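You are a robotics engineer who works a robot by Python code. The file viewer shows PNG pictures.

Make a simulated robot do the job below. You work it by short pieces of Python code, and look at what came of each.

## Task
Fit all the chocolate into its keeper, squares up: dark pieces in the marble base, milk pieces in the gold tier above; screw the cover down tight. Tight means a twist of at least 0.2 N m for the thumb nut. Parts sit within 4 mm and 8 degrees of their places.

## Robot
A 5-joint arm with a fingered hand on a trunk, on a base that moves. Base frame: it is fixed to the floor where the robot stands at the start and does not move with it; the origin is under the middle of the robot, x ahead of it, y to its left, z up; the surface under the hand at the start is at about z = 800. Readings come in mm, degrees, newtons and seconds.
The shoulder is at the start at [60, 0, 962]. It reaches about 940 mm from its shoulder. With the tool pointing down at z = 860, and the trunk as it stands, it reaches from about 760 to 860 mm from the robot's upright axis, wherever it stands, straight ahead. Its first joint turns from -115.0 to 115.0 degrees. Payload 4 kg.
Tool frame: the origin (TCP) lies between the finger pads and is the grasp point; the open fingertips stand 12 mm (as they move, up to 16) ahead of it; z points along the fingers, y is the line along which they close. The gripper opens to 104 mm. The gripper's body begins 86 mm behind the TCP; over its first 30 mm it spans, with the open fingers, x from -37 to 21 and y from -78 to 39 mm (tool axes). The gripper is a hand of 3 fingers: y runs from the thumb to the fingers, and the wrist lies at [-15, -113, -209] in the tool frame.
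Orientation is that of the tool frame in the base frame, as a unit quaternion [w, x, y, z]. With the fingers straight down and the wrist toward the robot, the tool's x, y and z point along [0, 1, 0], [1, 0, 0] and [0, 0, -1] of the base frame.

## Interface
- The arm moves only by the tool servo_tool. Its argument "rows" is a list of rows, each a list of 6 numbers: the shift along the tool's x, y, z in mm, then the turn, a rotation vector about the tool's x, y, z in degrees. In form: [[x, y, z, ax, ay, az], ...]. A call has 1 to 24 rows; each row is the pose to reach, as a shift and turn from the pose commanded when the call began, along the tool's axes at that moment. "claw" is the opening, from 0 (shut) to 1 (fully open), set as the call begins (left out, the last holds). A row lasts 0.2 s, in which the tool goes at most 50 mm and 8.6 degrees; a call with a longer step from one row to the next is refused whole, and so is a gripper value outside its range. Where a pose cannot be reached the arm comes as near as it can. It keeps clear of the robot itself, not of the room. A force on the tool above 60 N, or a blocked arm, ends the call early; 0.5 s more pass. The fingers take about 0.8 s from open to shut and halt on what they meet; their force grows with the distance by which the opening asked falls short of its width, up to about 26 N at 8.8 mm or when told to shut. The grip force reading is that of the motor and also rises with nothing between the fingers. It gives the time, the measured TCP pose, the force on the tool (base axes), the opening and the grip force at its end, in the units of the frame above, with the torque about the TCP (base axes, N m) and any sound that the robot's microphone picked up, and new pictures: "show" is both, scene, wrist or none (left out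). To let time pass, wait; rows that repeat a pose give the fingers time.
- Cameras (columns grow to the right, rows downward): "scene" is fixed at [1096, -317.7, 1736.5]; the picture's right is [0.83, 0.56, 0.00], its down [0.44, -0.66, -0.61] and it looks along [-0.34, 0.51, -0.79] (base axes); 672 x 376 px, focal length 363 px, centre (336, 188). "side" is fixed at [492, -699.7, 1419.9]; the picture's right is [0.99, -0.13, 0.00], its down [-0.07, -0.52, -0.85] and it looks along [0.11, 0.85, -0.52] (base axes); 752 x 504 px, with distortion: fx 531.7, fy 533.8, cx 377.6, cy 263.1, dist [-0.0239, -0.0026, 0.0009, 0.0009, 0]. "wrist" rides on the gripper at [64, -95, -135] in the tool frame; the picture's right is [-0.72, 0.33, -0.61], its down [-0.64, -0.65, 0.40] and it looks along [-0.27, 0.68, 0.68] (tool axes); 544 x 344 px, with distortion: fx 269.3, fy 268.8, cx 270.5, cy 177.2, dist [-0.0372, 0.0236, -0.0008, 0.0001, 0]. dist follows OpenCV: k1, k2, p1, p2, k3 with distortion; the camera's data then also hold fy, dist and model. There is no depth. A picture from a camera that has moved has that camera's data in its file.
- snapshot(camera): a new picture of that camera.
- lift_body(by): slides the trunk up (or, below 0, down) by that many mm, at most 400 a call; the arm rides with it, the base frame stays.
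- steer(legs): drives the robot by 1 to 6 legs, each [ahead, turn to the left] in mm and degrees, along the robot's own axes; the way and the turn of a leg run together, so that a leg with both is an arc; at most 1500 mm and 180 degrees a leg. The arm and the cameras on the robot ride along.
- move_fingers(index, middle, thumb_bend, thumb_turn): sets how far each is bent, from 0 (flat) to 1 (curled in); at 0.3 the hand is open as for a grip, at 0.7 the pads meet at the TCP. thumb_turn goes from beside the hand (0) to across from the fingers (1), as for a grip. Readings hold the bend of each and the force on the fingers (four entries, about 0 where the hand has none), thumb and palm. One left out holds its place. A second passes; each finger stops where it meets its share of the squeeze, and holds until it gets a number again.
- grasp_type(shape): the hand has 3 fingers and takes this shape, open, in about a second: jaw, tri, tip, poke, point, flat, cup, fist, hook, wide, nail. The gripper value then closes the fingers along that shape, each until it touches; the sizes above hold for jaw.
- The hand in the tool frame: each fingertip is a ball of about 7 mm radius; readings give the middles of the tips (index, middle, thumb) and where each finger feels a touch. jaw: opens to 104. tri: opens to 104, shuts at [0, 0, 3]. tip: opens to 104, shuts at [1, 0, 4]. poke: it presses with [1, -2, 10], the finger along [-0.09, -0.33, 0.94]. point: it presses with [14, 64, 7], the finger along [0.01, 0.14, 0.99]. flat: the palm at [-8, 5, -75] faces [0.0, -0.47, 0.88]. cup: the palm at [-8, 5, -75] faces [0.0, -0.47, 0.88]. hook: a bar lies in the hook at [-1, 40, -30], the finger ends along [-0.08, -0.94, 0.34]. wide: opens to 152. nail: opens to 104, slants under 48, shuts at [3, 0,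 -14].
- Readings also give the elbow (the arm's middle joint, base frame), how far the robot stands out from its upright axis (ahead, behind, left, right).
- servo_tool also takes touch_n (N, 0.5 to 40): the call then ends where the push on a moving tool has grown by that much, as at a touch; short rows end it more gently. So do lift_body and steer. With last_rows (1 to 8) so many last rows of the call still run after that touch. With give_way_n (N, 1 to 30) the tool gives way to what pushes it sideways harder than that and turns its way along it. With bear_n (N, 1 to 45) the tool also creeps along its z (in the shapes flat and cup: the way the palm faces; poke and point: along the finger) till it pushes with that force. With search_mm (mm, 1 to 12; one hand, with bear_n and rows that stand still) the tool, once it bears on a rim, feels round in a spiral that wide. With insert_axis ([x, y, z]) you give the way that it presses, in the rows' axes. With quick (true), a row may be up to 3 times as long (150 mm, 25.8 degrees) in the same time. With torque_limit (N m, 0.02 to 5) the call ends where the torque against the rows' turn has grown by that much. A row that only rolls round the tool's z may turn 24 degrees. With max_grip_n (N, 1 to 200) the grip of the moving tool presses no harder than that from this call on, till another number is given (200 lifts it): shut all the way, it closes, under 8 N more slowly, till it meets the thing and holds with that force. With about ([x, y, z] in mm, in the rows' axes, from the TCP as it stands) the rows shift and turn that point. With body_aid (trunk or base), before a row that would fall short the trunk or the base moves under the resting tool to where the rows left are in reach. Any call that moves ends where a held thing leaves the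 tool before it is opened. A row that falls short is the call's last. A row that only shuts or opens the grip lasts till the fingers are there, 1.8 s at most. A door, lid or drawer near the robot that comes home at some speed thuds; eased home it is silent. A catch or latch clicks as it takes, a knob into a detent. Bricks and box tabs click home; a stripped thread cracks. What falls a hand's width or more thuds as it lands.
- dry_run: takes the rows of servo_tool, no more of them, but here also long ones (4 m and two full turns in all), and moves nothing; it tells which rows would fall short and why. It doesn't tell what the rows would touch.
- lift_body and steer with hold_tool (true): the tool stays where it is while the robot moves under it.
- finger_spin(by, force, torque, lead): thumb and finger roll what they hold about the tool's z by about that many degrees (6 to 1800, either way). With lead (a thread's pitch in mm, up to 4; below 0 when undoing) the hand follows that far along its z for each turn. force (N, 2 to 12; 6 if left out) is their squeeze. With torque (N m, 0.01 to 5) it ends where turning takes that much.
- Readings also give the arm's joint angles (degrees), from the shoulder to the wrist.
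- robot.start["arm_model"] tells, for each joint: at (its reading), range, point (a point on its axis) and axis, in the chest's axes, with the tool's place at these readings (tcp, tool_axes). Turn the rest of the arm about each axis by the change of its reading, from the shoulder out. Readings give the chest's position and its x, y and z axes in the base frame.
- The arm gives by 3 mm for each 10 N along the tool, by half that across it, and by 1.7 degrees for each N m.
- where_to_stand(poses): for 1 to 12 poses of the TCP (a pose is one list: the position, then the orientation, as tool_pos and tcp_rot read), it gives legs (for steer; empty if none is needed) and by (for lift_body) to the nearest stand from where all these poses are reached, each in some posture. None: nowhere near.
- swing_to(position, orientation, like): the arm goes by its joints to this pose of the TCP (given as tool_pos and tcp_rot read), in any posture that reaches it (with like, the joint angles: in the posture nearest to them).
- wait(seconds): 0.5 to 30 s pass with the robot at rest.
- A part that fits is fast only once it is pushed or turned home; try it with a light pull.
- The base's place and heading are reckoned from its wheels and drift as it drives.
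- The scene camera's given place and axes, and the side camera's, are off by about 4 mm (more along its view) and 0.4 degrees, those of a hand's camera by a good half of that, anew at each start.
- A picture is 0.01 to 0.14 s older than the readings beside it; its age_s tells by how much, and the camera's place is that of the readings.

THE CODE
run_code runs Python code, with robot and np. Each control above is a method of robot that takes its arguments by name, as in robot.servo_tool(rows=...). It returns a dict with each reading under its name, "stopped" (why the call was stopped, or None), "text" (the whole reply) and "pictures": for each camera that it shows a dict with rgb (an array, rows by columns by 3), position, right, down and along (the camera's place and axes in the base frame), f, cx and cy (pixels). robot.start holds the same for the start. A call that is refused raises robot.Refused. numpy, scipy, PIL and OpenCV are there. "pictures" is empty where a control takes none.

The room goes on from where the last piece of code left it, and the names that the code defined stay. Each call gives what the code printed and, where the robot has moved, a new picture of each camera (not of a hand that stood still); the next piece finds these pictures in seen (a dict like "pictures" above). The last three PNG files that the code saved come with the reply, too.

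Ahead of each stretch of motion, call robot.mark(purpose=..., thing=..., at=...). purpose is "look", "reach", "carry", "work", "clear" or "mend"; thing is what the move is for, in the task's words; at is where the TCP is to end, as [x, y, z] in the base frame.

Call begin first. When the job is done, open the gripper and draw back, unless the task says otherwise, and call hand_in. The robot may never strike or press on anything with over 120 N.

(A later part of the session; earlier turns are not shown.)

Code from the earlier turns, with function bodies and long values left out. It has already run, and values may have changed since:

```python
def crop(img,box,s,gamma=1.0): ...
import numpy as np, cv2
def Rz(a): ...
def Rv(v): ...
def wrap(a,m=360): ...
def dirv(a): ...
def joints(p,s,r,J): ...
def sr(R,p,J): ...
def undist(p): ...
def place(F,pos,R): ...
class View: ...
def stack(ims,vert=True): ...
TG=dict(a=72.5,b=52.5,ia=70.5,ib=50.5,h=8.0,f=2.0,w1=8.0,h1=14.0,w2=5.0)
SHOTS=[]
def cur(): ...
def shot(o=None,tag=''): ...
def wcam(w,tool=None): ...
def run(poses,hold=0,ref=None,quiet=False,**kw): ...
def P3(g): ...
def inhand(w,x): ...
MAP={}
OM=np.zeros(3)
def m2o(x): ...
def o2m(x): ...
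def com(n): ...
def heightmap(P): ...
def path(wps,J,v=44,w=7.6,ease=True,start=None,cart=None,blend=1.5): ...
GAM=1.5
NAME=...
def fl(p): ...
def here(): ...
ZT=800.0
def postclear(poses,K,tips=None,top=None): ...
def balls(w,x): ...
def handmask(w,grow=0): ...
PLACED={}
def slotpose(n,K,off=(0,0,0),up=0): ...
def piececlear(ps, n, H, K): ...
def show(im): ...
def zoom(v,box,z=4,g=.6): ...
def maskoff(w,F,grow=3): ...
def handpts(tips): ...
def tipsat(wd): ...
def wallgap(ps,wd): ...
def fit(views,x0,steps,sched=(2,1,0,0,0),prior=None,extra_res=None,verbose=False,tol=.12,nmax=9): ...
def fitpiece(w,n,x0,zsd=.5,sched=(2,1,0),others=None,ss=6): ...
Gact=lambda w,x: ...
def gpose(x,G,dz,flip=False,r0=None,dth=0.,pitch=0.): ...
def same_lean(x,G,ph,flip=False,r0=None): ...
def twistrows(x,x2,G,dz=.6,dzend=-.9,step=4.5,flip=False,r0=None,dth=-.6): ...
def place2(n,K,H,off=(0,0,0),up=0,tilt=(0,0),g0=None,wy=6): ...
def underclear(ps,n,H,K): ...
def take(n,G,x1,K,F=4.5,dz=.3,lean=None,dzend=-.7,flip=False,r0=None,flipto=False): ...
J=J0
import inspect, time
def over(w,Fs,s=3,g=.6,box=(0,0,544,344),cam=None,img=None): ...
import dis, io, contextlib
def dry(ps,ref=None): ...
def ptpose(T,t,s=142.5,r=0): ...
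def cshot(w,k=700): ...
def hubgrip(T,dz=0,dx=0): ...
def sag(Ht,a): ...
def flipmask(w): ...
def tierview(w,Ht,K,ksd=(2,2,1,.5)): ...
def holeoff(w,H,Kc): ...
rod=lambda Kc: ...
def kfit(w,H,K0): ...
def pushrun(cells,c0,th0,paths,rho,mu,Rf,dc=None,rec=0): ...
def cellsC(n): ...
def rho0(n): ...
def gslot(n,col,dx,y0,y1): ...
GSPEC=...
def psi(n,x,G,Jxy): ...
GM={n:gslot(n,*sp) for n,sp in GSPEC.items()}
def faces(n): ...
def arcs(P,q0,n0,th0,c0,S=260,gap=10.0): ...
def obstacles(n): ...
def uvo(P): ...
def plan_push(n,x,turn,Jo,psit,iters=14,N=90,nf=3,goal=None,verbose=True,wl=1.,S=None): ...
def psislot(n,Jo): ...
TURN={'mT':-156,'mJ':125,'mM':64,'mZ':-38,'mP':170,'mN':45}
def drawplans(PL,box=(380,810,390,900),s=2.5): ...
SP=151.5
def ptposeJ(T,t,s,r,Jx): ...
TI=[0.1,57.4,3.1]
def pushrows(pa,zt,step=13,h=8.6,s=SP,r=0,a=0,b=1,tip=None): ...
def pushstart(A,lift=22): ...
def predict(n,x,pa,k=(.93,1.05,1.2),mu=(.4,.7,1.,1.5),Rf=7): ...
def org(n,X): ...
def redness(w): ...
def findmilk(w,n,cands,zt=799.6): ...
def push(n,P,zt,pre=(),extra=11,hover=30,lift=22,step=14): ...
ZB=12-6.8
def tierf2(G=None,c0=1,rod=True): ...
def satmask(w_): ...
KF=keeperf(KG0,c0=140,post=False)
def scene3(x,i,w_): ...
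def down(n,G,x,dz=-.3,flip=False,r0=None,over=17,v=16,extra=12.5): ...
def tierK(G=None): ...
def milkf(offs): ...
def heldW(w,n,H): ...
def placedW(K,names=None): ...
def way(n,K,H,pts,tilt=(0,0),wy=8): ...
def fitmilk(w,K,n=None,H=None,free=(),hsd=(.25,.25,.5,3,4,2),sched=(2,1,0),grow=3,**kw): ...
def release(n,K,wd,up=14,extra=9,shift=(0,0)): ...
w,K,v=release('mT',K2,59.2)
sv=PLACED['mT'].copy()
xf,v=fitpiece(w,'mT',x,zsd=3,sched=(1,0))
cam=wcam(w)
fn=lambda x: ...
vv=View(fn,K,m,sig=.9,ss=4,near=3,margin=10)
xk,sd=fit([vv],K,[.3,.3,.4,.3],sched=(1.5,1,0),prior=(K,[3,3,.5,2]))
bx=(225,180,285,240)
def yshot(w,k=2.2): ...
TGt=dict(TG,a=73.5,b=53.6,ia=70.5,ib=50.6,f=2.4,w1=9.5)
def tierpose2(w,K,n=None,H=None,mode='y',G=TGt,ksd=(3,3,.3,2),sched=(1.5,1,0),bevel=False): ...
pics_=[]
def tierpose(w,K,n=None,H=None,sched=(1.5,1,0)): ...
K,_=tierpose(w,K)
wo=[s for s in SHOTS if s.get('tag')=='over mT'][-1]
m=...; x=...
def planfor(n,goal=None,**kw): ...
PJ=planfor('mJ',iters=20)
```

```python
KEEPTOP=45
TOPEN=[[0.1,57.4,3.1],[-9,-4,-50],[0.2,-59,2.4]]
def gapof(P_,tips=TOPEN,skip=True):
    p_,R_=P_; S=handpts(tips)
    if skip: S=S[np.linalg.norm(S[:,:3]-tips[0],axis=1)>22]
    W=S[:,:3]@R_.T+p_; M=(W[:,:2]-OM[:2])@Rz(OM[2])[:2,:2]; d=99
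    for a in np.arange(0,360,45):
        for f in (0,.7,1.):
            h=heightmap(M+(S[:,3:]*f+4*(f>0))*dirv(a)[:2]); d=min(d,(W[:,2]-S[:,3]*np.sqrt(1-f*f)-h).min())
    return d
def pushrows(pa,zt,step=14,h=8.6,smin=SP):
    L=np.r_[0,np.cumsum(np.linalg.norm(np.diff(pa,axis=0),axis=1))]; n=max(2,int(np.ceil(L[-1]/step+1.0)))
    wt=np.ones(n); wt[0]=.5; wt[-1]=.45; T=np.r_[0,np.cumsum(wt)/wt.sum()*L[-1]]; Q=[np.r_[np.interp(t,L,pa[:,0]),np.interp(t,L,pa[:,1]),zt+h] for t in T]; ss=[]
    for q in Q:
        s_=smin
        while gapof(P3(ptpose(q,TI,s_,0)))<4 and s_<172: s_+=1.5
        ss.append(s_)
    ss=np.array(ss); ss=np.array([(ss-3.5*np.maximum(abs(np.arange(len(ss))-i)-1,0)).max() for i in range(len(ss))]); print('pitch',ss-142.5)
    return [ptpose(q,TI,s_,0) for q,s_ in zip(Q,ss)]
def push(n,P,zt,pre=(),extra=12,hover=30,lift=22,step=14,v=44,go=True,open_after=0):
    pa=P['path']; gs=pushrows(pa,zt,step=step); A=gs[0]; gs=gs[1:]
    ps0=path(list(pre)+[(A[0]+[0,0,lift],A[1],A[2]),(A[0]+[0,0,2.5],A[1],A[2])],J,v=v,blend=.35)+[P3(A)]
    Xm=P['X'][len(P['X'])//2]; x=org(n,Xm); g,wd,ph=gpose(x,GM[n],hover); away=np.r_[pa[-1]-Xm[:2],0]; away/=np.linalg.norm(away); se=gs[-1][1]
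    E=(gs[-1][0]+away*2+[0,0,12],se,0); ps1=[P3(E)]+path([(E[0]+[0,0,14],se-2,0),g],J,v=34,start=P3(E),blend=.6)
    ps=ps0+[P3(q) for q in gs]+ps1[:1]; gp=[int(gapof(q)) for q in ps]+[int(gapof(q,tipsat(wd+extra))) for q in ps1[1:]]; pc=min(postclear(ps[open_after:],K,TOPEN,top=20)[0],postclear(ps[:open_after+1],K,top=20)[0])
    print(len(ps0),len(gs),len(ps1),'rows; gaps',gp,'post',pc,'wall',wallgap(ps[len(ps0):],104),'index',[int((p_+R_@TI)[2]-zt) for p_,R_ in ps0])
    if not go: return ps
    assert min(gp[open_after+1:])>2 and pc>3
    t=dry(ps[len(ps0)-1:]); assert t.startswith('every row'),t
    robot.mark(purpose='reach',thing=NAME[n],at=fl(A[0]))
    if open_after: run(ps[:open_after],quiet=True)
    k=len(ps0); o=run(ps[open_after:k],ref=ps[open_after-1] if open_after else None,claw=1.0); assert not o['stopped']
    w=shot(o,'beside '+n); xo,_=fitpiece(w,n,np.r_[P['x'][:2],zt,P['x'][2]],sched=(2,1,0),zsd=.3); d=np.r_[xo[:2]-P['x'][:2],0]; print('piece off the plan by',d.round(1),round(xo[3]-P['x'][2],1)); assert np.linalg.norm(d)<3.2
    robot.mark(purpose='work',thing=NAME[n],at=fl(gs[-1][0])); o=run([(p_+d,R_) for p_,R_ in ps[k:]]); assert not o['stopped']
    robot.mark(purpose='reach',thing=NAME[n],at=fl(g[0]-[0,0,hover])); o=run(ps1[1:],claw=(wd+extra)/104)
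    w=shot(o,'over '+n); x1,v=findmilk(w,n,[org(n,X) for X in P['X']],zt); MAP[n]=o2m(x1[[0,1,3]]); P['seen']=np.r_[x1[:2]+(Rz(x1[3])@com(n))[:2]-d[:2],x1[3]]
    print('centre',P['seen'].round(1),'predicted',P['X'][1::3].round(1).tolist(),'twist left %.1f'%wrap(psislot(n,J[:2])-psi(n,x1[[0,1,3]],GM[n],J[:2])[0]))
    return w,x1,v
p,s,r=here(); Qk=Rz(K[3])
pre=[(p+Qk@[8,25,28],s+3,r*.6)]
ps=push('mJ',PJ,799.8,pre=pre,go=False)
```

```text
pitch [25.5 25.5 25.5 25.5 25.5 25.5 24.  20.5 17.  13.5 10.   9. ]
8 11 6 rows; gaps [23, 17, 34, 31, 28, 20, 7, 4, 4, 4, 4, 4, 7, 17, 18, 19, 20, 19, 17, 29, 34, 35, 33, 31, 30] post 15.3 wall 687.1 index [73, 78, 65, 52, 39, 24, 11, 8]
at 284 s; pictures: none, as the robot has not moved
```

```python
def push(n,P,zt,pre=(),extra=12,hover=30,lift=22,step=14,v=44,go=True,open_after=0,check=False):
    pa=P['path']; gs=pushrows(pa,zt,step=step); A=gs[0]; gs=gs[1:]
    ps0=path(list(pre)+[(A[0]+[0,0,lift],A[1],A[2]),(A[0]+[0,0,2.5],A[1],A[2])],J,v=v,blend=.35)+[P3(A)]
    Xm=P['X'][len(P['X'])//2]; x=org(n,Xm); g,wd,ph=gpose(x,GM[n],hover); away=np.r_[pa[-1]-Xm[:2],0]; away/=np.linalg.norm(away); se=gs[-1][1]
    E=(gs[-1][0]+away*2+[0,0,12],se,0); ps1=[P3(E)]+path([(E[0]+[0,0,14],se-2,0),g],J,v=34,start=P3(E),blend=.6)
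    ps=ps0+[P3(q) for q in gs]+ps1[:1]; gp=[int(gapof(q)) for q in ps]+[int(gapof(q,tipsat(wd+extra))) for q in ps1[1:]]; pc=min(postclear(ps[open_after:],K,TOPEN,top=20)[0],postclear(ps[:open_after+1],K,top=20)[0])
    print(len(ps0),len(gs),len(ps1),'rows; gaps',gp,'post',pc,'wall',wallgap(ps[len(ps0):],104),'index',[int((p_+R_@TI)[2]-zt) for p_,R_ in ps0])
    if not go: return ps
    assert min(gp[open_after+1:])>2 and pc>3
    t=dry(ps[len(ps0)-1:]); assert t.startswith('every row'),t
    robot.mark(purpose='reach',thing=NAME[n],at=fl(A[0])); d=np.zeros(3); k=len(ps0)-2
    if open_after: run(ps[:open_after],quiet=True)
    o=run(ps[open_after:k],ref=ps[open_after-1] if open_after else None,claw=1.0); assert not o['stopped']
    w=shot(o,'beside '+n); xo,_=findmilk(w,n,[np.r_[P['x'][:2],zt,P['x'][2]]],zt); d=np.r_[xo[:2]-P['x'][:2],0]; print('piece off the plan by',d.round(1),round(xo[3]-P['x'][2],1)); assert np.linalg.norm(d)<6 and abs(xo[3]-P['x'][2])<3
    robot.mark(purpose='work',thing=NAME[n],at=fl(gs[-1][0])); o=run([(p_+d,R_) for p_,R_ in ps[k:]]); assert not o['stopped']
    robot.mark(purpose='reach',thing=NAME[n],at=fl(g[0]-[0,0,hover])); o=run(ps1[1:],claw=(wd+extra)/104)
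    w=shot(o,'over '+n); x1,v=findmilk(w,n,[org(n,X) for X in P['X']],zt); MAP[n]=o2m(x1[[0,1,3]]); P['seen']=np.r_[x1[:2]+(Rz(x1[3])@com(n))[:2]-d[:2],x1[3]]
    print('centre',P['seen'].round(1),'predicted',P['X'][1::3].round(1).tolist(),'twist left %.1f'%wrap(psislot(n,J[:2])-psi(n,x1[[0,1,3]],GM[n],J[:2])[0]))
    return w,x1,v
w,x1,v=push('mJ',PJ,799.8,pre=pre); show(v.pic(4,.7))
```

```text
pitch [25.5 25.5 25.5 25.5 25.5 25.5 24.  20.5 17.  13.5 10.   9. ]
8 11 6 rows; gaps [23, 17, 34, 31, 28, 20, 7, 4, 4, 4, 4, 4, 7, 17, 18, 19, 20, 19, 17, 29, 34, 35, 33, 31, 30] post 15.3 wall 687.1 index [73, 78, 65, 52, 39, 24, 11, 8]
t=285.3 at [840.   27.3 850.8] rd-cmd [array([-0. ,  2.4, -0.4]), array([ 0.7,  0.7, -0.2])] [-0.07  0.07  0.17] F [0.6, 0.1, 0.0] w 96.2 grip 0.1
silhouette 0.17 [886.8  32.5 799.8 -11. ]
mJ fit [886.14  32.95 799.59  -8.45] sd [0.27 0.14 0.54 0.57] rms 1.3
piece off the plan by [ 0.6 -0.6  0. ] -0.2
t=288.5 at [873.6 -73.7 831. ] rd-cmd [array([-0.3, -0.8, -1.8]), array([-0.5, -2.9, -1.2])] [ 0.08 -0.18 -0.18] F [0.5, 0.4, -0.2] w 96.2 grip 0.0
t=290.1 at [932.7 -21.  842. ] rd-cmd [array([-1.8,  0.7, -0.1]), array([ 0.9, -0.8,  0.9])] [-0.2   0.11  0.19] F [0.3, -1.2, -0.2] w 32.4 grip 0.1
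silhouette 0.57 [940.  -35.1 799.8 102.1]
mJ fit [938.07 -34.29 799.98 100.48] sd [0.14 0.03 0.21 0.13] rms 1.8
centre [937.8  -8.2 100.5] predicted [[932.1, -10.4, 114.1], [936.7, -16.6, 110.2], [942.3, -25.6, 103.8]] twist left 10.8
at 290 s; pictures: scene, wrist, side, p1134.png
```

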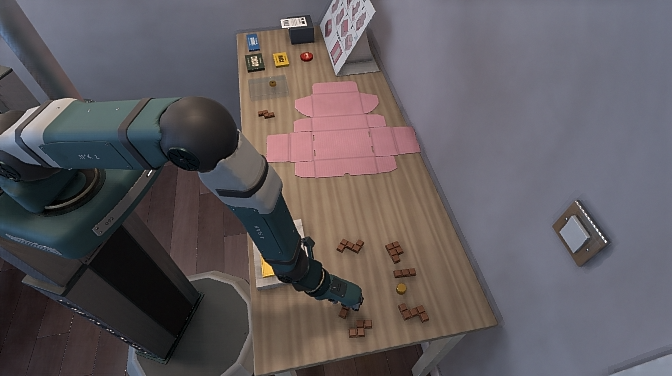

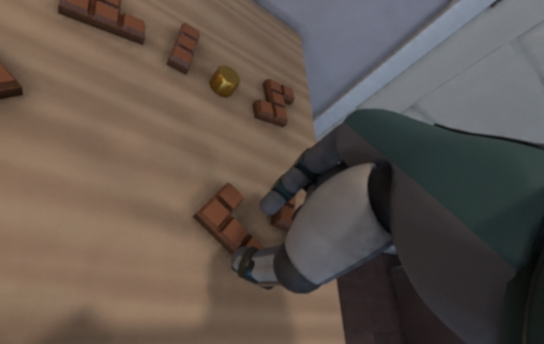

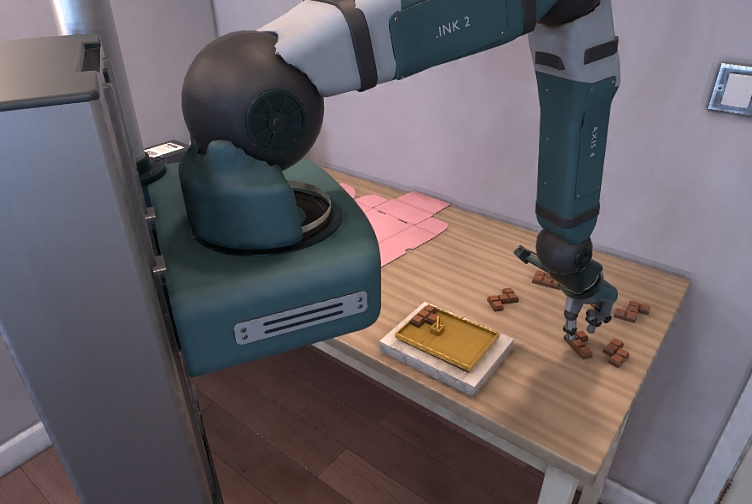

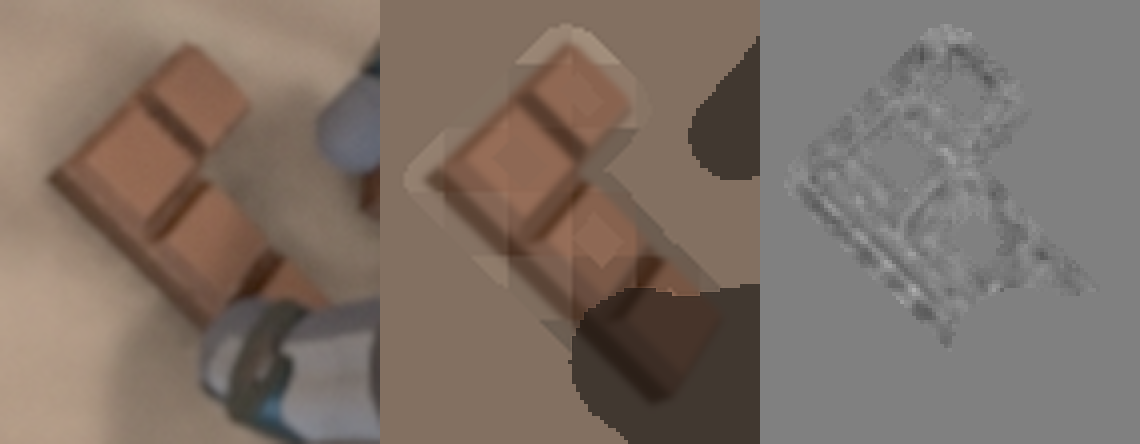

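```python
def spring(H,a):
    Q=Rv([0,a,0]); c=np.array([0,0,4.5]); return (c+Q@(H[0]-c),Q@H[1],H[2])
def takem(n,x1,K,F=3.5,back=5.7,bias=0.):
    G=GM[n]; g,wd,ph=gpose(x1,G,.3); phs=gpose(slotpose(n,K),G,0)[2]+bias; d=phs-ph; sb=back*np.sign(d)*(abs(d)>1.6); print('lean now %.1f, wanted %.1f, over %.1f'%(ph,phs,sb))
    robot.mark(purpose='reach',thing=NAME[n],at=fl(g[0]))
    w,x4,v,H=take(n,G,x1,K,F=F,lean=phs+sb if sb else ph); return w,x4,v,spring(H,sb)
GSPEC['mJ']=(1,-1.5,0,0); GM['mJ']=gslot('mJ',*GSPEC['mJ'])
gS,wd,ph=gpose(slotpose('mJ',K),GM['mJ'],2); print('at slot: lean',ph,'post',postclear([P3(gS),P3((gS[0]+[0,0,12],gS[1],gS[2]))],K,[[0,15.6,4.2],[-8,-4,-56],[0,-16.4,2.7]],top=20),joints(*gS,J).round(),joints(gS[0]+[0,0,20],gS[1],gS[2],J).round())
w,x4,v,H=takem('mJ',x1,K); show(v.pic(4,.7))
```

```text
at slot: lean 1.5687398047980798 post (1.7, 'pose', 0, 'part', 8) [ 50.  70. 137. -65.   3.] [ 50.  66. 140. -64.   3.]
lean now 10.1, wanted 1.6, over -5.7
t=291.4 at [933.8 -13.9 812.4] rd-cmd [array([-0.8,  0.8, -1.4]), array([-1.7, -0.8,  0.6])] [ 0.11 -0.05 -0.06] F [0.7, -0.7, 1.0] w 30.5 grip 0.1
['touch: [-, -, [-6.8, -26.1, 11.9]]']
mJ fit [938.52 -35.09 799.77 100.94] sd [0.16 0.04 0.19 0.13] rms 1.5
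tilt 10.1 balls on piece [array([23.1, 24.6, 10. ]), array([ 21.6, -21.2,   8.2])] want ((21.5, 16.4), (21.5, -15.6))
shift [-0.9 -1.3  0. ]
t=292.7 at [933.6 -13.9 812.4] rd-cmd [array([-0.2,  0.8, -0.9]), array([-1.2, -0.8,  1. ])] [ 0.04 -0.02 -0.02] F [-0.3, 0.2, 2.3] w 11.6 grip 3.2
['mean force: [0.15, 0.1, 0.12]', 'touch: [[0.4, 8.8, 4.8], -, [0.5, -11.0, 5.1]]']
mJ fit [937.07 -35.21 799.7  101.76] sd [0.14 0.04 0.13 0.15] rms 1.5
balls on piece [array([22.2, 15.1,  9.1]), array([ 23.1, -15. ,   8. ])] [3.9, 0.1, 0.1, 0.1, 4.5, 0.0]
lean -4.1 twist 17.4
Traceback (most recent call last):
  File "code235", line 9, in <module>
    w,x4,v,H=takem('mJ',x1,K); show(v.pic(4,.7))
             ~~~~~^^^^^^^^^^^
  File "code235", line 6, in takem
    w,x4,v,H=take(n,G,x1,K,F=F,lean=phs+sb if sb else ph); return w,x4,v,spring(H,sb)
             ~~~~^^^^^^^^^^^^^^^^^^^^^^^^^^^^^^^^^^^^^^^^
  File "code135", line 9, in take
    o=run(twistrows(x3,xt,G,dz=.2,dzend=dzend,dth=-.1,r0=here()[2],flip=flip)); w=shot(o,'twisted '+n)
Refused: row 1 steps farther than a row can; nothing moved
at 293 s; pictures: scene, wrist, side
```

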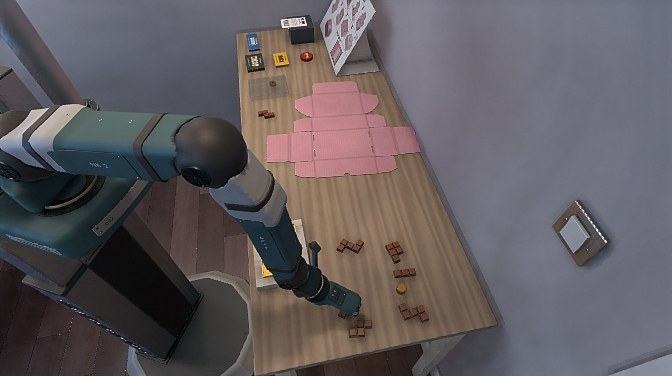

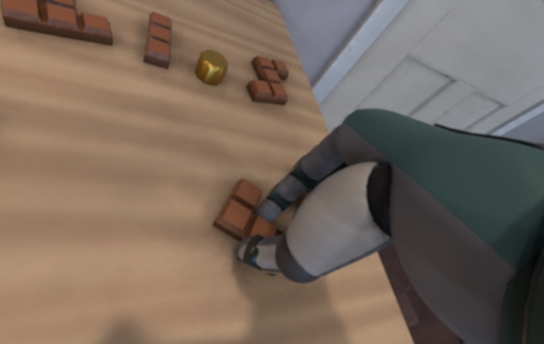

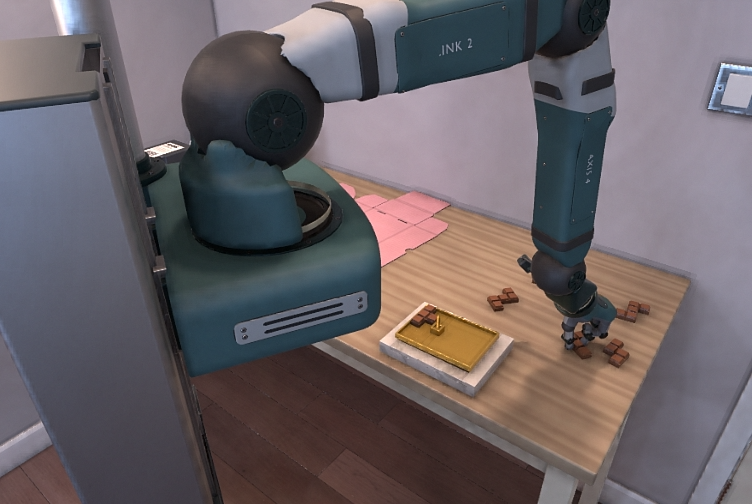

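```python
w=SHOTS[-1]; x3,_=fitpiece(w,'mJ',np.r_[937.07,-35.21,799.7,101.76],sched=(1,0),zsd=.15); G=Gact(w,x3); xt=same_lean(x3,G,-4.1)
rs=twistrows(x3,xt,G,dz=.2,dzend=-.7,dth=-.1,r0=here()[2]); print(here(),[(p_.round(1).tolist(),np.round(sr(R_,p_,J)[:2],1).tolist()) for p_,R_ in rs])
```

```text
mJ fit [937.09 -35.21 799.67 101.76] sd [0.14 0.04 0.13 0.15] rms 1.5
(array([933.58826198, -13.89454476, 812.41177592]), np.float64(142.02511430410595), 16.79150660814265) [([932.9, -13.3, 811.8], [142.6, 8.3]), ([932.8, -13.1, 811.6], [142.6, 3.2]), ([932.7, -12.9, 811.5], [142.5, -1.8]), ([932.6, -12.7, 811.3], [142.5, -6.8]), ([932.6, -12.7, 810.9], [142.5, -6.8])]
at 293 s; pictures: none, as the robot has not moved
```

```python
_tw=twistrows
def twistrows(x,x2,G,**kw):
    rs=_tw(x,x2,G,**kw); p,s,r=here(); pe,Re=rs[-1]; se,re=sr(Re,pe,J)[:2]; n=max(1,int(np.ceil(abs(re-r)/6.5))); mid=pe+[0,0,.6]
    return [P3((p+(mid-p)*t,s+(se-s)*t,r+(re-r)*t)) for t in np.arange(1,n+1)/n]+[rs[-1]]
robot.mark(purpose='work',thing=NAME['mJ'],at=fl(cur()[0]))
o=run(twistrows(x3,xt,G,dz=.2,dzend=-.7,dth=-.1,r0=here()[2])); w=shot(o,'twisted mJ')
x4,v=fitpiece(w,'mJ',xt,sched=(2,1,0),zsd=.3); print(balls(w,x4),o['finger forces']); H=spring(inhand(w,x4)+(com('mJ'),),-5.7)
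g,e=place2('mJ',K,H,off=(-.5,-1.5,0),up=16); print(g,e)
def hop(n,H,K,g,top=None,F=3.5,v=46,via=(),quick=False,go=True,umin=3.5):
    p,s,r=here(); top=top or max(g[0][2]+4,850); B=P3((p+[0,0,5],s,r)); V=[(K[:3]+Rz(K[3])@[a,b,0])[:2] for a,b in via]
    d=(V[0] if V else g[0][:2])-p[:2]; D=np.linalg.norm(d); d=d/D
    ps=[B]+path([(np.r_[p[:2]+d*min(30,D*.3),top],s,r)]+[(np.r_[q,top],g[1],g[2]) for q in V]+[g],J,v=v,blend=.8,start=B)
    uc=underclear(ps[1:],n,H,K); pc=piececlear(ps,n,H,K); hc=postclear(ps,K,top=20); print(len(ps),'rows; under',uc,'post',pc,hc)
    if not go: return ps
    assert uc[0]>umin and pc[0]>3 and hc[0]>3
    robot.mark(purpose='carry',thing=NAME[n],at=fl(g[0]-[0,0,12]))
    o=run(ps,claw=0,max_grip_n=F,**({'quick':True} if quick else {})); MAP.pop(n,None); return o
ps=hop('mJ',H,K,g,top=866,via=[(45,-30),(5,-46)],go=False); print([joints(p_,*sr(R_,p_,J)[:2],J)[2].round() for p_,R_ in ps])
```

```text
t=293.9 at [933.  -12.6 811.5] rd-cmd [array([0.7, 0.2, 2.4]), array([2.3, 1. , 2.3])] [ 0.01 -0.07 -0.  ] F [-0.5, -0.9, 6.0] w 10.3 grip 3.5
['touch: [[1.7, 11.6, 8.0], -, [0.0, -11.7, 5.3]]']
mJ fit [943.   -32.75 799.04 119.69] sd [0.19 0.04 0.19 0.12] rms 1.6
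[array([21.5, 14.7,  8.8]), array([ 22.9, -15.3,   7.1])] [7.5, 0.0, 0.0, 0.0, 5.7, 0.0]
(array([640.95378495,   1.31364749, 861.45681899]), np.float64(142.56877458746058), np.float64(1.5990075540019577)) [ 0.02 -0.57 -0.01]
10 rows; under (3.8, 8.0) post (6.7, 7.75) (5.3, 'pose', 8, 'part', 5)
[np.float64(99.0), np.float64(103.0), np.float64(113.0), np.float64(120.0), np.float64(127.0), np.float64(133.0), np.float64(138.0), np.float64(141.0), np.float64(140.0), np.float64(140.0)]
at 294 s; pictures: scene, wrist, side
```

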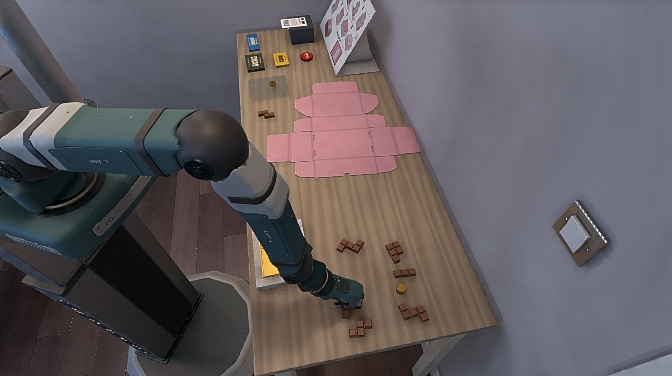

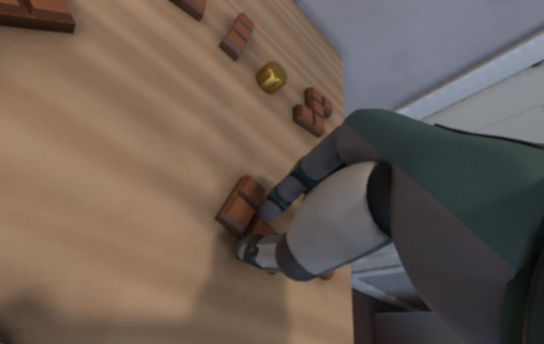

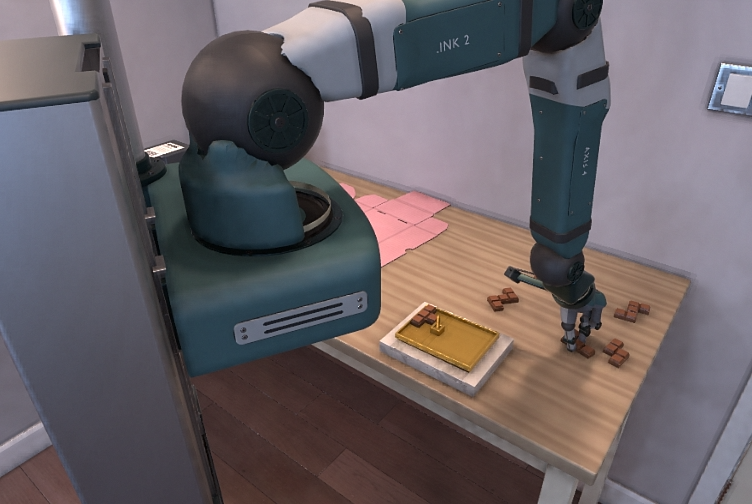

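```python
g,e=place2('mJ',K,H,off=(-.5,-2.5,0),up=17)
o=hop('mJ',H,K,g,top=867,via=[(48,-36),(3,-51)]); w=shot(o,'over slot mJ')
K1,vt=tierpose(w,K,'mJ',H); _,H1,offs,v=fitmilk(w,K1,'mJ',H,free=['mT'],hsd=(.4,.4,1.2,4,4,2),fsd=(1,1,1.5)); show(zoom(v,(190,140,320,310),z=4,g=.7))
```

```text
10 rows; under (4.8, 8.0) post (9.0, 7.75) (7.5, 'pose', 8, 'part', 5)
t=296.4 at [641.4   1.  862.1] rd-cmd [array([ 1.3,  0.3, -0.6]), array([ 1.7,  0.9, -0.3])] [-0.04 -0.14  0.07] F [-0.2, 0.4, -0.7] w 11.9 grip 3.6
['touch: [[0.3, 9.6, 6.0], -, [1.8, -10.2, 5.5]]']
tier [700.27   2.85 824.95 -42.26] moved (u,v,z) [ 0.28  0.75 -0.4 ] spread [-0.03  0.1  -0.19  0.06]
pocket [700.27   2.85 824.95 -42.26] lean [-0.  0.] rms 1.5
 held moved [-0.04 -0.02 -0.91  0.11  3.74 -0.7 ] sd [0.07 0.21 0.26 0.36 0.34 0.13]
 off slot (du,dv,dyaw,up,tilt u,v) [-0.11 -2.23 -0.53 16.18 -0.02 -4.44] balls [[22.1, 15.6, 9.8], [23.2, -15.1, 8.3]]
  mT [-0.7  -0.89 -0.75] sd [0.04 0.03 0.12]
at 296 s; pictures: scene, wrist, side, p1135.png
```

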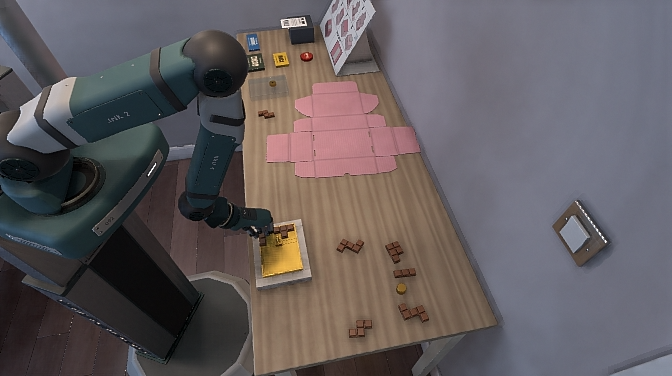

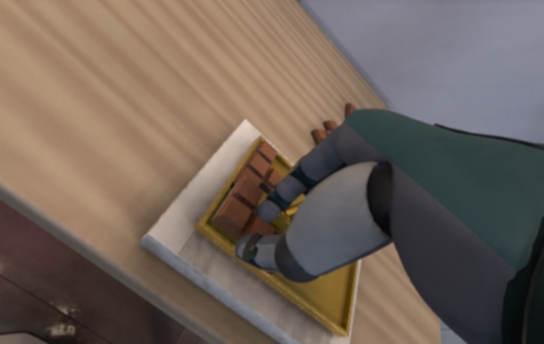

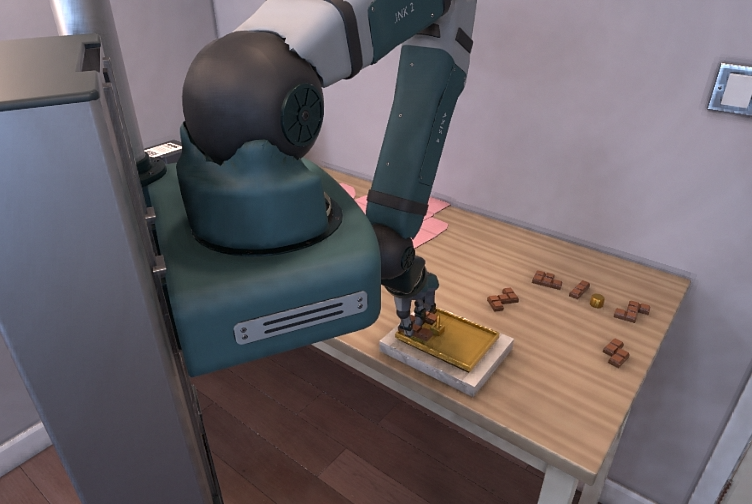

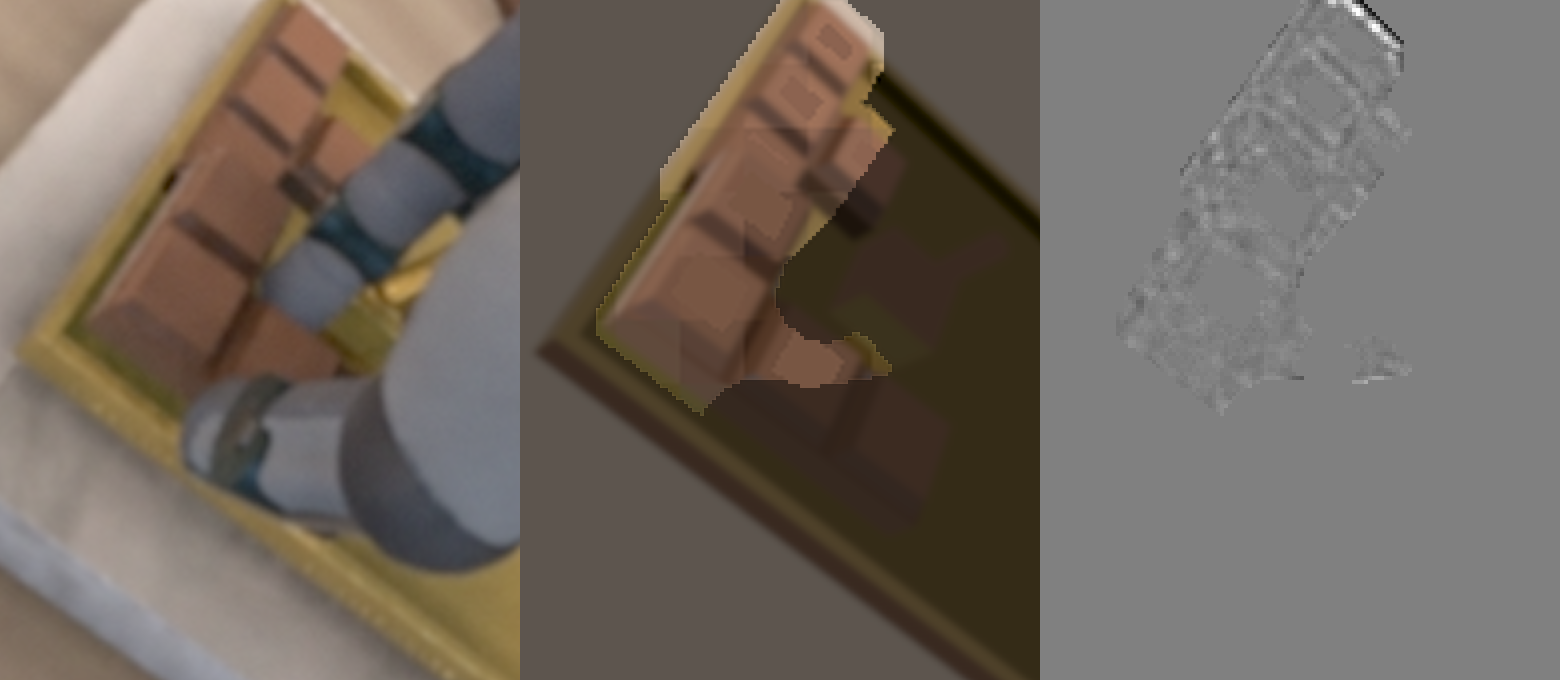

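```python
PLACED.update(offs)
def way(n,K,H,pts,wy=8,show_=True):
    """tool poses for the held piece at (du,dv,up,tilt u[,dyaw]) from its place; the lean follows from the yaw"""
    g=here(); out=[]
    for q in pts:
        g,e=place2(n,K,H,off=(q[0],q[1],q[4] if len(q)>4 else 0),up=q[2],tilt=(q[3],0),g0=g,wy=wy); out.append(g)
    if show_: print('turn error',e)
    return [P3(g) for g in out]
for tu in (-5,-3,0):
    ps=way('mJ',K1,H1,[(.6,-2.2,11.5,tu),(.6,-2.2,8,tu),(.6,.9,7.8,tu),(.4,.5,5,tu/2),(.2,0,3,0),(-1.2,-1.2,2.8,0)])
    print(tu,[postclear([q],K1,top=20)[0] for q in ps])
```

```text
turn error [ 0.07 -4.62 -0.05]
-5 [5.0, 3.1, 1.1, 1.7, 3.0, 4.7]
turn error [ 0.07 -4.62 -0.05]
-3 [6.3, 4.4, 2.2, 2.3, 3.0, 4.7]
turn error [ 0.07 -4.62 -0.05]
0 [8.3, 6.3, 4.1, 3.2, 3.0, 4.7]
at 296 s; pictures: none, as the robot has not moved
```

```python
tu=-4
ps=way('mJ',K1,H1,[(.6,-2.3,11.5,tu),(.6,-2.3,8,tu),(.6,-.5,7.6,tu),(.6,1.0,7.6,tu),(.5,.6,5,tu/2),(.3,.1,3,0),(-1.1,-1.1,2.7,0)])
o=run(ps,claw=0,max_grip_n=3.5); print(o['finger forces']); w=shot(o,'down mJ')
K2,vt=tierpose(w,K1,'mJ',H1,sched=(1,0)); _,H2,offs,v=fitmilk(w,K2,'mJ',H1,free=['mT'],hsd=(.25,.25,.6,3,3,2),fsd=(1,1,1.5),grow=2); show(zoom(v,(190,130,320,300),z=4,g=.7))
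```

```text
turn error [ 0.06 -4.63 -0.05]
t=298.0 at [641.1   2.6 849.4] rd-cmd [array([-1. , -0.3,  1. ]), array([-0.3,  0.8,  2. ])] [-0.08  0.12  0.02] F [1.2, -0.4, 2.0] w 11.0 grip 3.7
['touch: [[1.0, 9.2, 5.7], -, [-0.3, -11.3, 7.0]]']
[4.0, 0.0, 0.0, 0.1, 4.7, 0.1]
tier [699.97   2.99 825.47 -42.71] moved (u,v,z) [-0.31 -0.1   0.52] spread [ 0.27  0.14 -0.32 -0.04]
pocket [699.97   2.99 825.47 -42.71] lean [ 0. -0.] rms 1.5
 held moved [ 0.1   0.72  0.79 -1.32 -0.68 -0.29] sd [0.1  0.09 0.17 0.33 0.55 0.25]
 off slot (du,dv,dyaw,up,tilt u,v) [-0.97 -2.24  0.2   3.65  1.27 -3.9 ] balls [[21.5, 13.5, 9.7], [23.2, -16.0, 7.3]]
  mT [-0.43  0.71 -0.  ] sd [0.04 0.03 0.13]
at 298 s; pictures: scene, wrist, side, p1136.png
```

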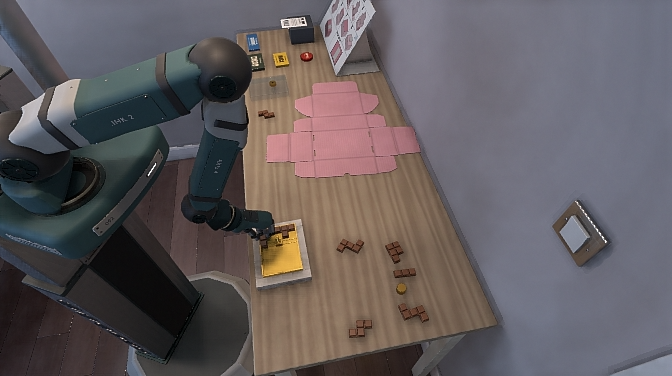

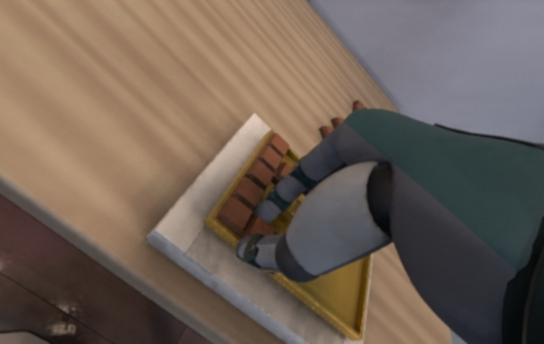

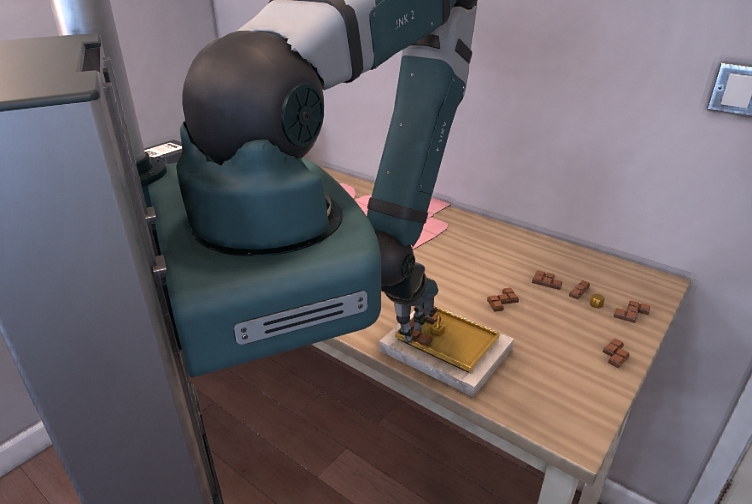

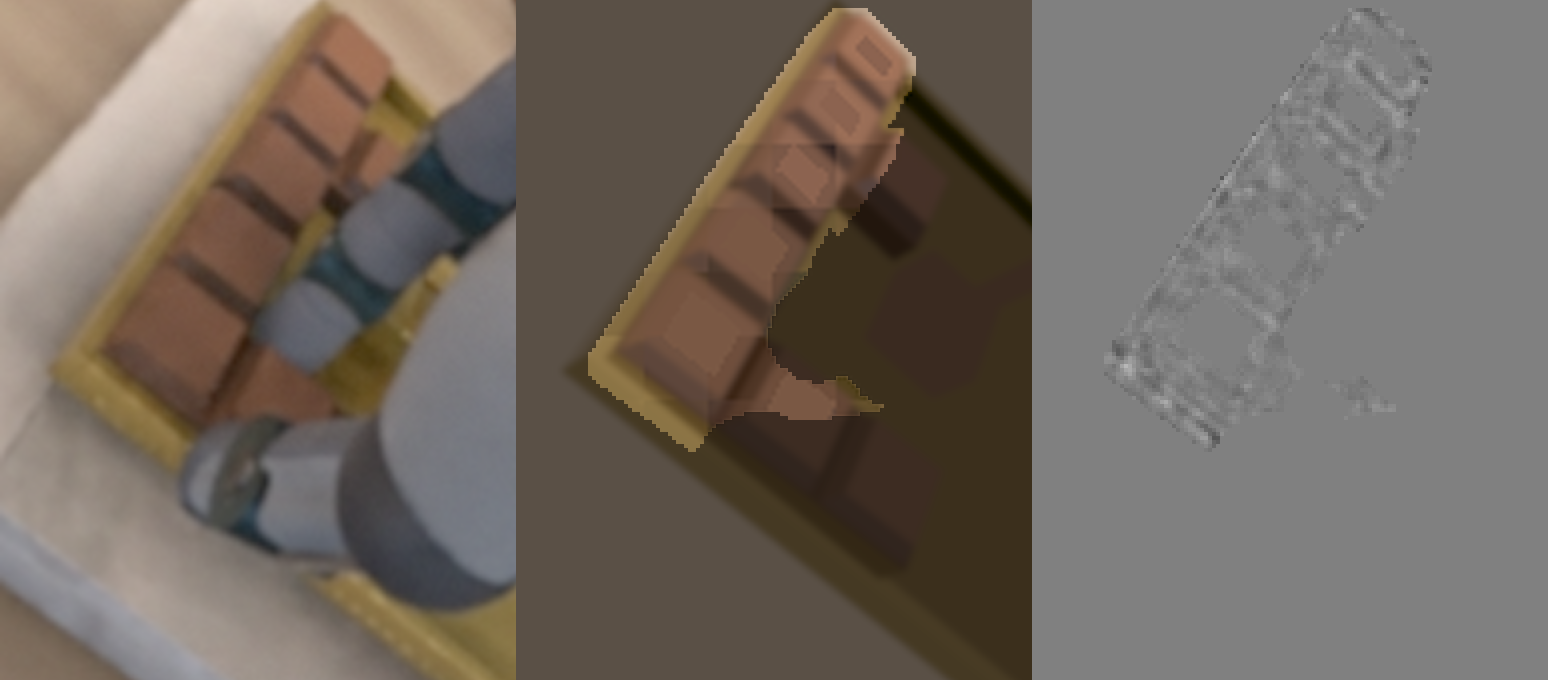

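```python
PLACED.update(offs)
def release(n,K,wd,up=14,extra=8,shift=(0,0)):
    p,s,r=here(); d=Rz(K[3])@[shift[0],shift[1],0]; robot.mark(purpose='clear',thing=NAME[n],at=fl(p+d+[0,0,up]))
    o=run([P3((p+[0,0,.2],s,r)),P3((p+d*.2+[0,0,1.],s,r)),P3((p+d*.7+[0,0,up*.5],s,r)),P3((p+d+[0,0,up],s,r))],claw=(wd+extra)/104)
    w=shot(o,'released '+n); PLACED.setdefault(n,np.zeros(3)); K1,vt=tierpose(w,K,sched=(1,0)); _,_,offs,v=fitmilk(w,K1,free=list(PLACED),sched=(1.5,1,0),fsd=(1,1,1.5),grow=2); PLACED.update(offs); return w,K1,v
w,K,v=release('mJ',K2,19.2,up=17,shift=(-1,-3)); show(zoom(v,(180,130,320,300),z=4,g=.7))
```

```text
t=299.8 at [638.4   1.2 866.3] rd-cmd [array([ 0.7,  0.2, -0.6]), array([-0.2,  0.5,  0.1])] [-0.03  0.07 -0.06] F [-0.2, -0.9, -0.2] w 29.8 grip 0.1
tier [700.32   3.21 825.96 -42.48] moved (u,v,z) [0.11 0.4  0.48] spread [ 0.22 -0.03 -0.33 -0.09]
pocket [700.32   3.21 825.96 -42.48] lean [-0.  0.] rms 1.5
  mT [-0.5   0.93  0.05] sd [0.04 0.03 0.13]
  mJ [-0.85 -0.62 -0.06] sd [0.06 0.07 0.23]
at 300 s; pictures: scene, wrist, side, p1137.png
```

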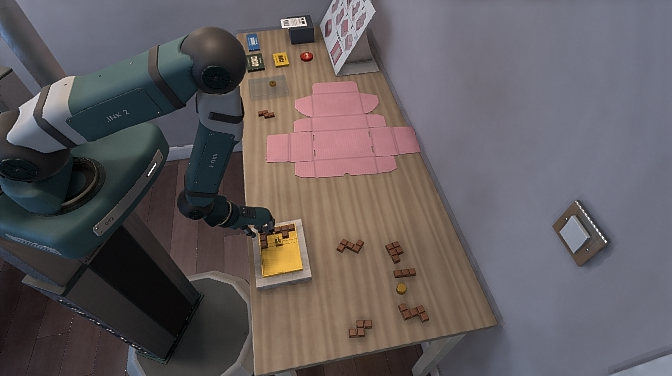

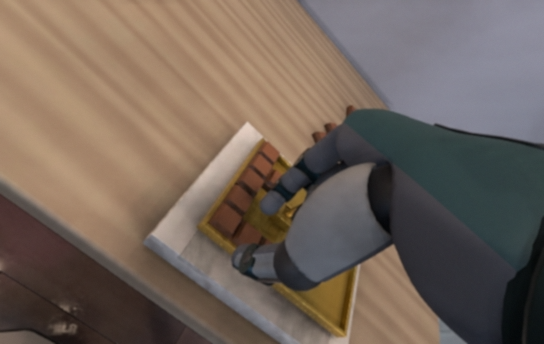

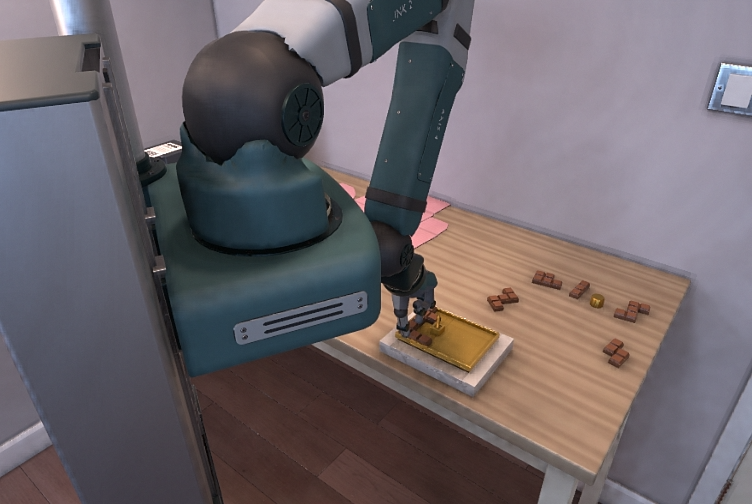

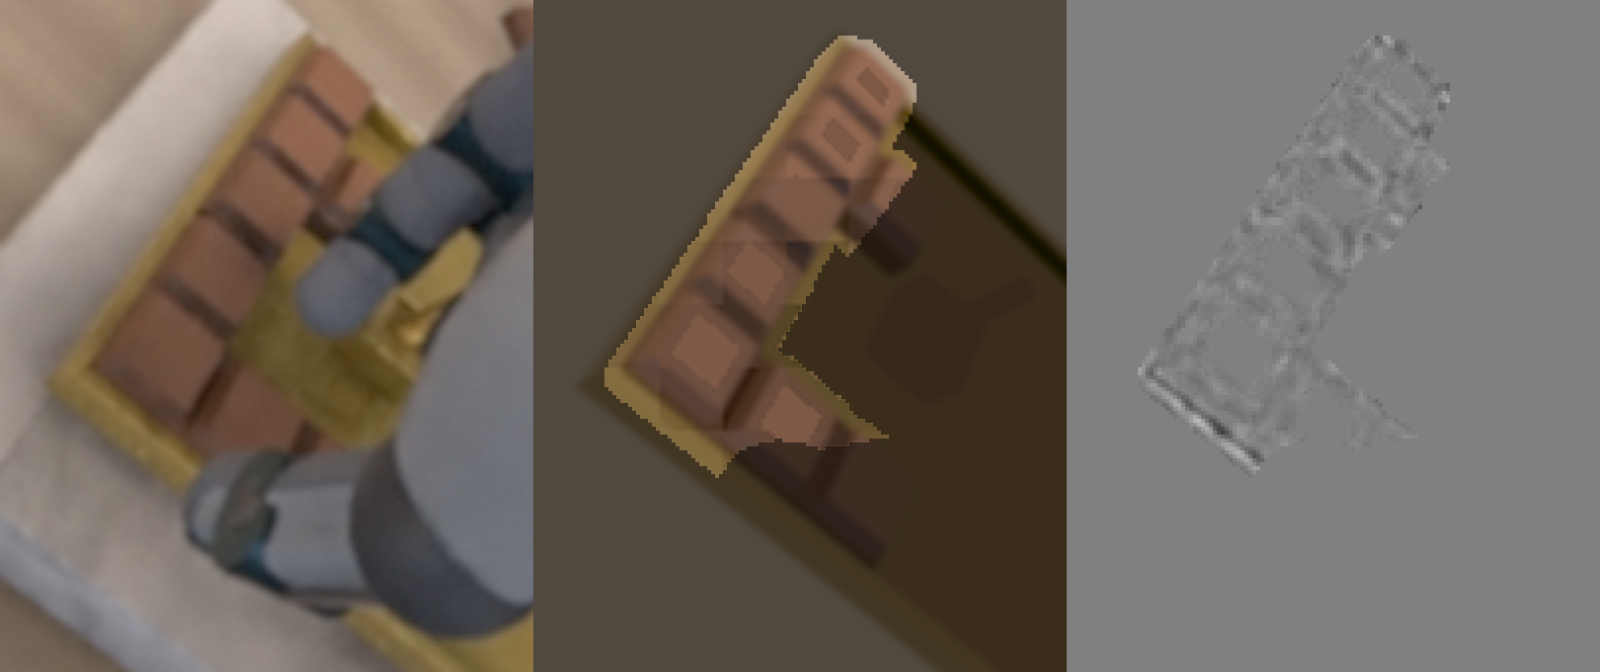

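```python
_tp=tierpose
def tierpose(w,K,n=None,H=None,sched=(1.5,1,0)): return _tp(w,np.r_[K[:2],825.3,K[3]],n,H,sched)
K,_=tierpose(w,K); PLACED.update(fitmilk(w,K,free=list(PLACED),sched=(1,0),grow=2)[2])
wo=[s for s in SHOTS if s.get('tag')=='over mJ'][-1]
for n in ('mM','mI','mP'):
    m=m2o(MAP[n]); x,_=fitpiece(wo,n,np.r_[m[:2],ZT,m[2]],sched=(1.5,1,0),zsd=.1); print('  map',m.round(1))
    if n!='mP': MAP[n]=o2m(x[[0,1,3]])
PM=dict(rho=(1.4,1.53,1.67),mu=(.3,.6,1.))
PMp=planfor('mM',iters=18); show(drawplans({'mM':PMp},box=(520,810,600,900),s=2.5))
```

```text
tier [700.45   3.15 825.81 -42.41] moved (u,v,z) [0.14 0.04 0.51] spread [ 0.19 -0.05 -0.29 -0.1 ]
pocket [700.45   3.14 825.81 -42.41] lean [-0.  0.] rms 1.5
  mT [-0.57  1.12  0.01] sd [0.04 0.03 0.13]
  mJ [-1.03 -0.51 -0.19] sd [0.05 0.07 0.22]
mM fit [1082.56   70.72  799.91   54.63] sd [0.14 0.06 0.09 0.1 ] rms 1.9
  map [1083.    73.7   54.9]
mI fit [1013.08  153.64  800.02   42.45] sd [0.12 0.1  0.1  0.15] rms 2.1
  map [1012.4  157.1   42.8]
mP fit [940.09 198.34 799.92 -33.37] sd [0.07 0.09 0.09 0.08] rms 1.7
  map [938.7 201.2 -33.1]
turn 64
mM face [-10.  20.] cost 4.09 err [ -3  -5  -5  -6 -10 -10 -12 -14 -14] clear 11 P [ -7.5 -14.5   1.6   2.    2.5  68.8] end uv [737. 774.]
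mM face [-20.  30.] cost 9.13 err [-20 -18 -15 -24 -20 -19 -27 -22 -22] clear 6 P [ -6.6 -37.8   1.1   1.3   0.5  54.7] end uv [744. 812.]
mM face [ 10. -20.] cost 4.13 err [  0  -1  -1  -7  -7  -6 -14 -13 -13] clear 24 P [-7.5 -2.8  2.6  1.8  0.9 74.7] end uv [694. 839.]
at 300 s; pictures: p1138.png
```

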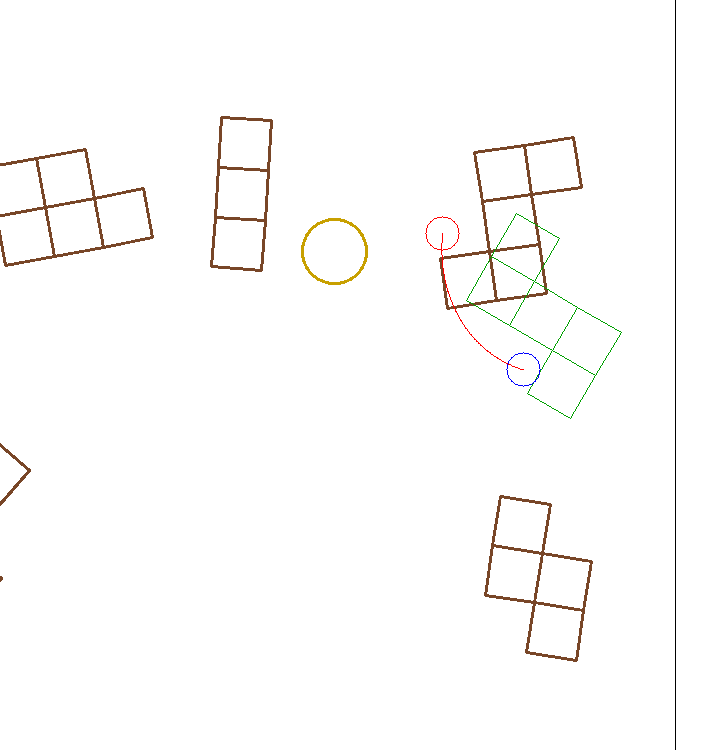

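```python
SRCP=inspect.getsource(plan_push).replace('ed-10','ed+EDGE'); EDGE=2; exec(SRCP)
def planfor(n,goal=None,bias=0,**kw):
    x=m2o(MAP[n]); a=psi(n,x,GM[n],J[:2])[0]; t=psislot(n,J[:2])+bias; turn=TURN[n]+wrap(t-a-TURN[n]); print('turn %.0f'%turn)
    return plan_push(n,x,turn,J[:2],t,goal=goal,S=int(abs(turn)*2.4)+40,**kw)
PMp=planfor('mM',iters=22,bias=4,nf=3,wl=.4); show(drawplans({'mM':PMp},box=(520,810,600,900),s=2.5))
p,s,r=here(); Qk=Rz(K[3]); pre=[(p+Qk@[0,-2,26],s,r),(p+Qk@[60,30,36],s+2,r*.7)]
ps=push('mM',PMp,799.9,pre=pre,go=False,open_after=2)
```

```text
turn 68
mM face [-10.  20.] cost 3.01 err [ 3  3  3 -1 -2 -3 -6 -8 -7] clear 12 P [ -7.5 -14.7   2.4   1.6   1.   81.4] end uv [747. 769.]
mM face [-20.  30.] cost 4.42 err [ -7  -4  -3 -11  -9  -9 -16 -12 -13] clear 9 P [ -7.  -34.4   0.6   1.3   3.1  72.4] end uv [751. 821.]
mM face [ 10. -20.] cost 3.31 err [ 7  6  6 -1 -1  0 -8 -7 -7] clear 20 P [-7.5 -0.1  2.3  1.7  0.3 89.6] end uv [684. 844.]
pitch [9. 9. 9. 9. 9. 9. 9. 9.]
13 7 5 rows; gaps [46, 50, 46, 39, 32, 26, 22, 57, 51, 44, 34, 20, 17, 11, 8, 8, 11, 17, 17, 17, 29, 26, 22, 32, 30] post 19.0 wall 822.0 index [83, 94, 95, 86, 78, 70, 61, 53, 44, 36, 25, 11, 8]
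at 300 s; pictures: p1139.png
```

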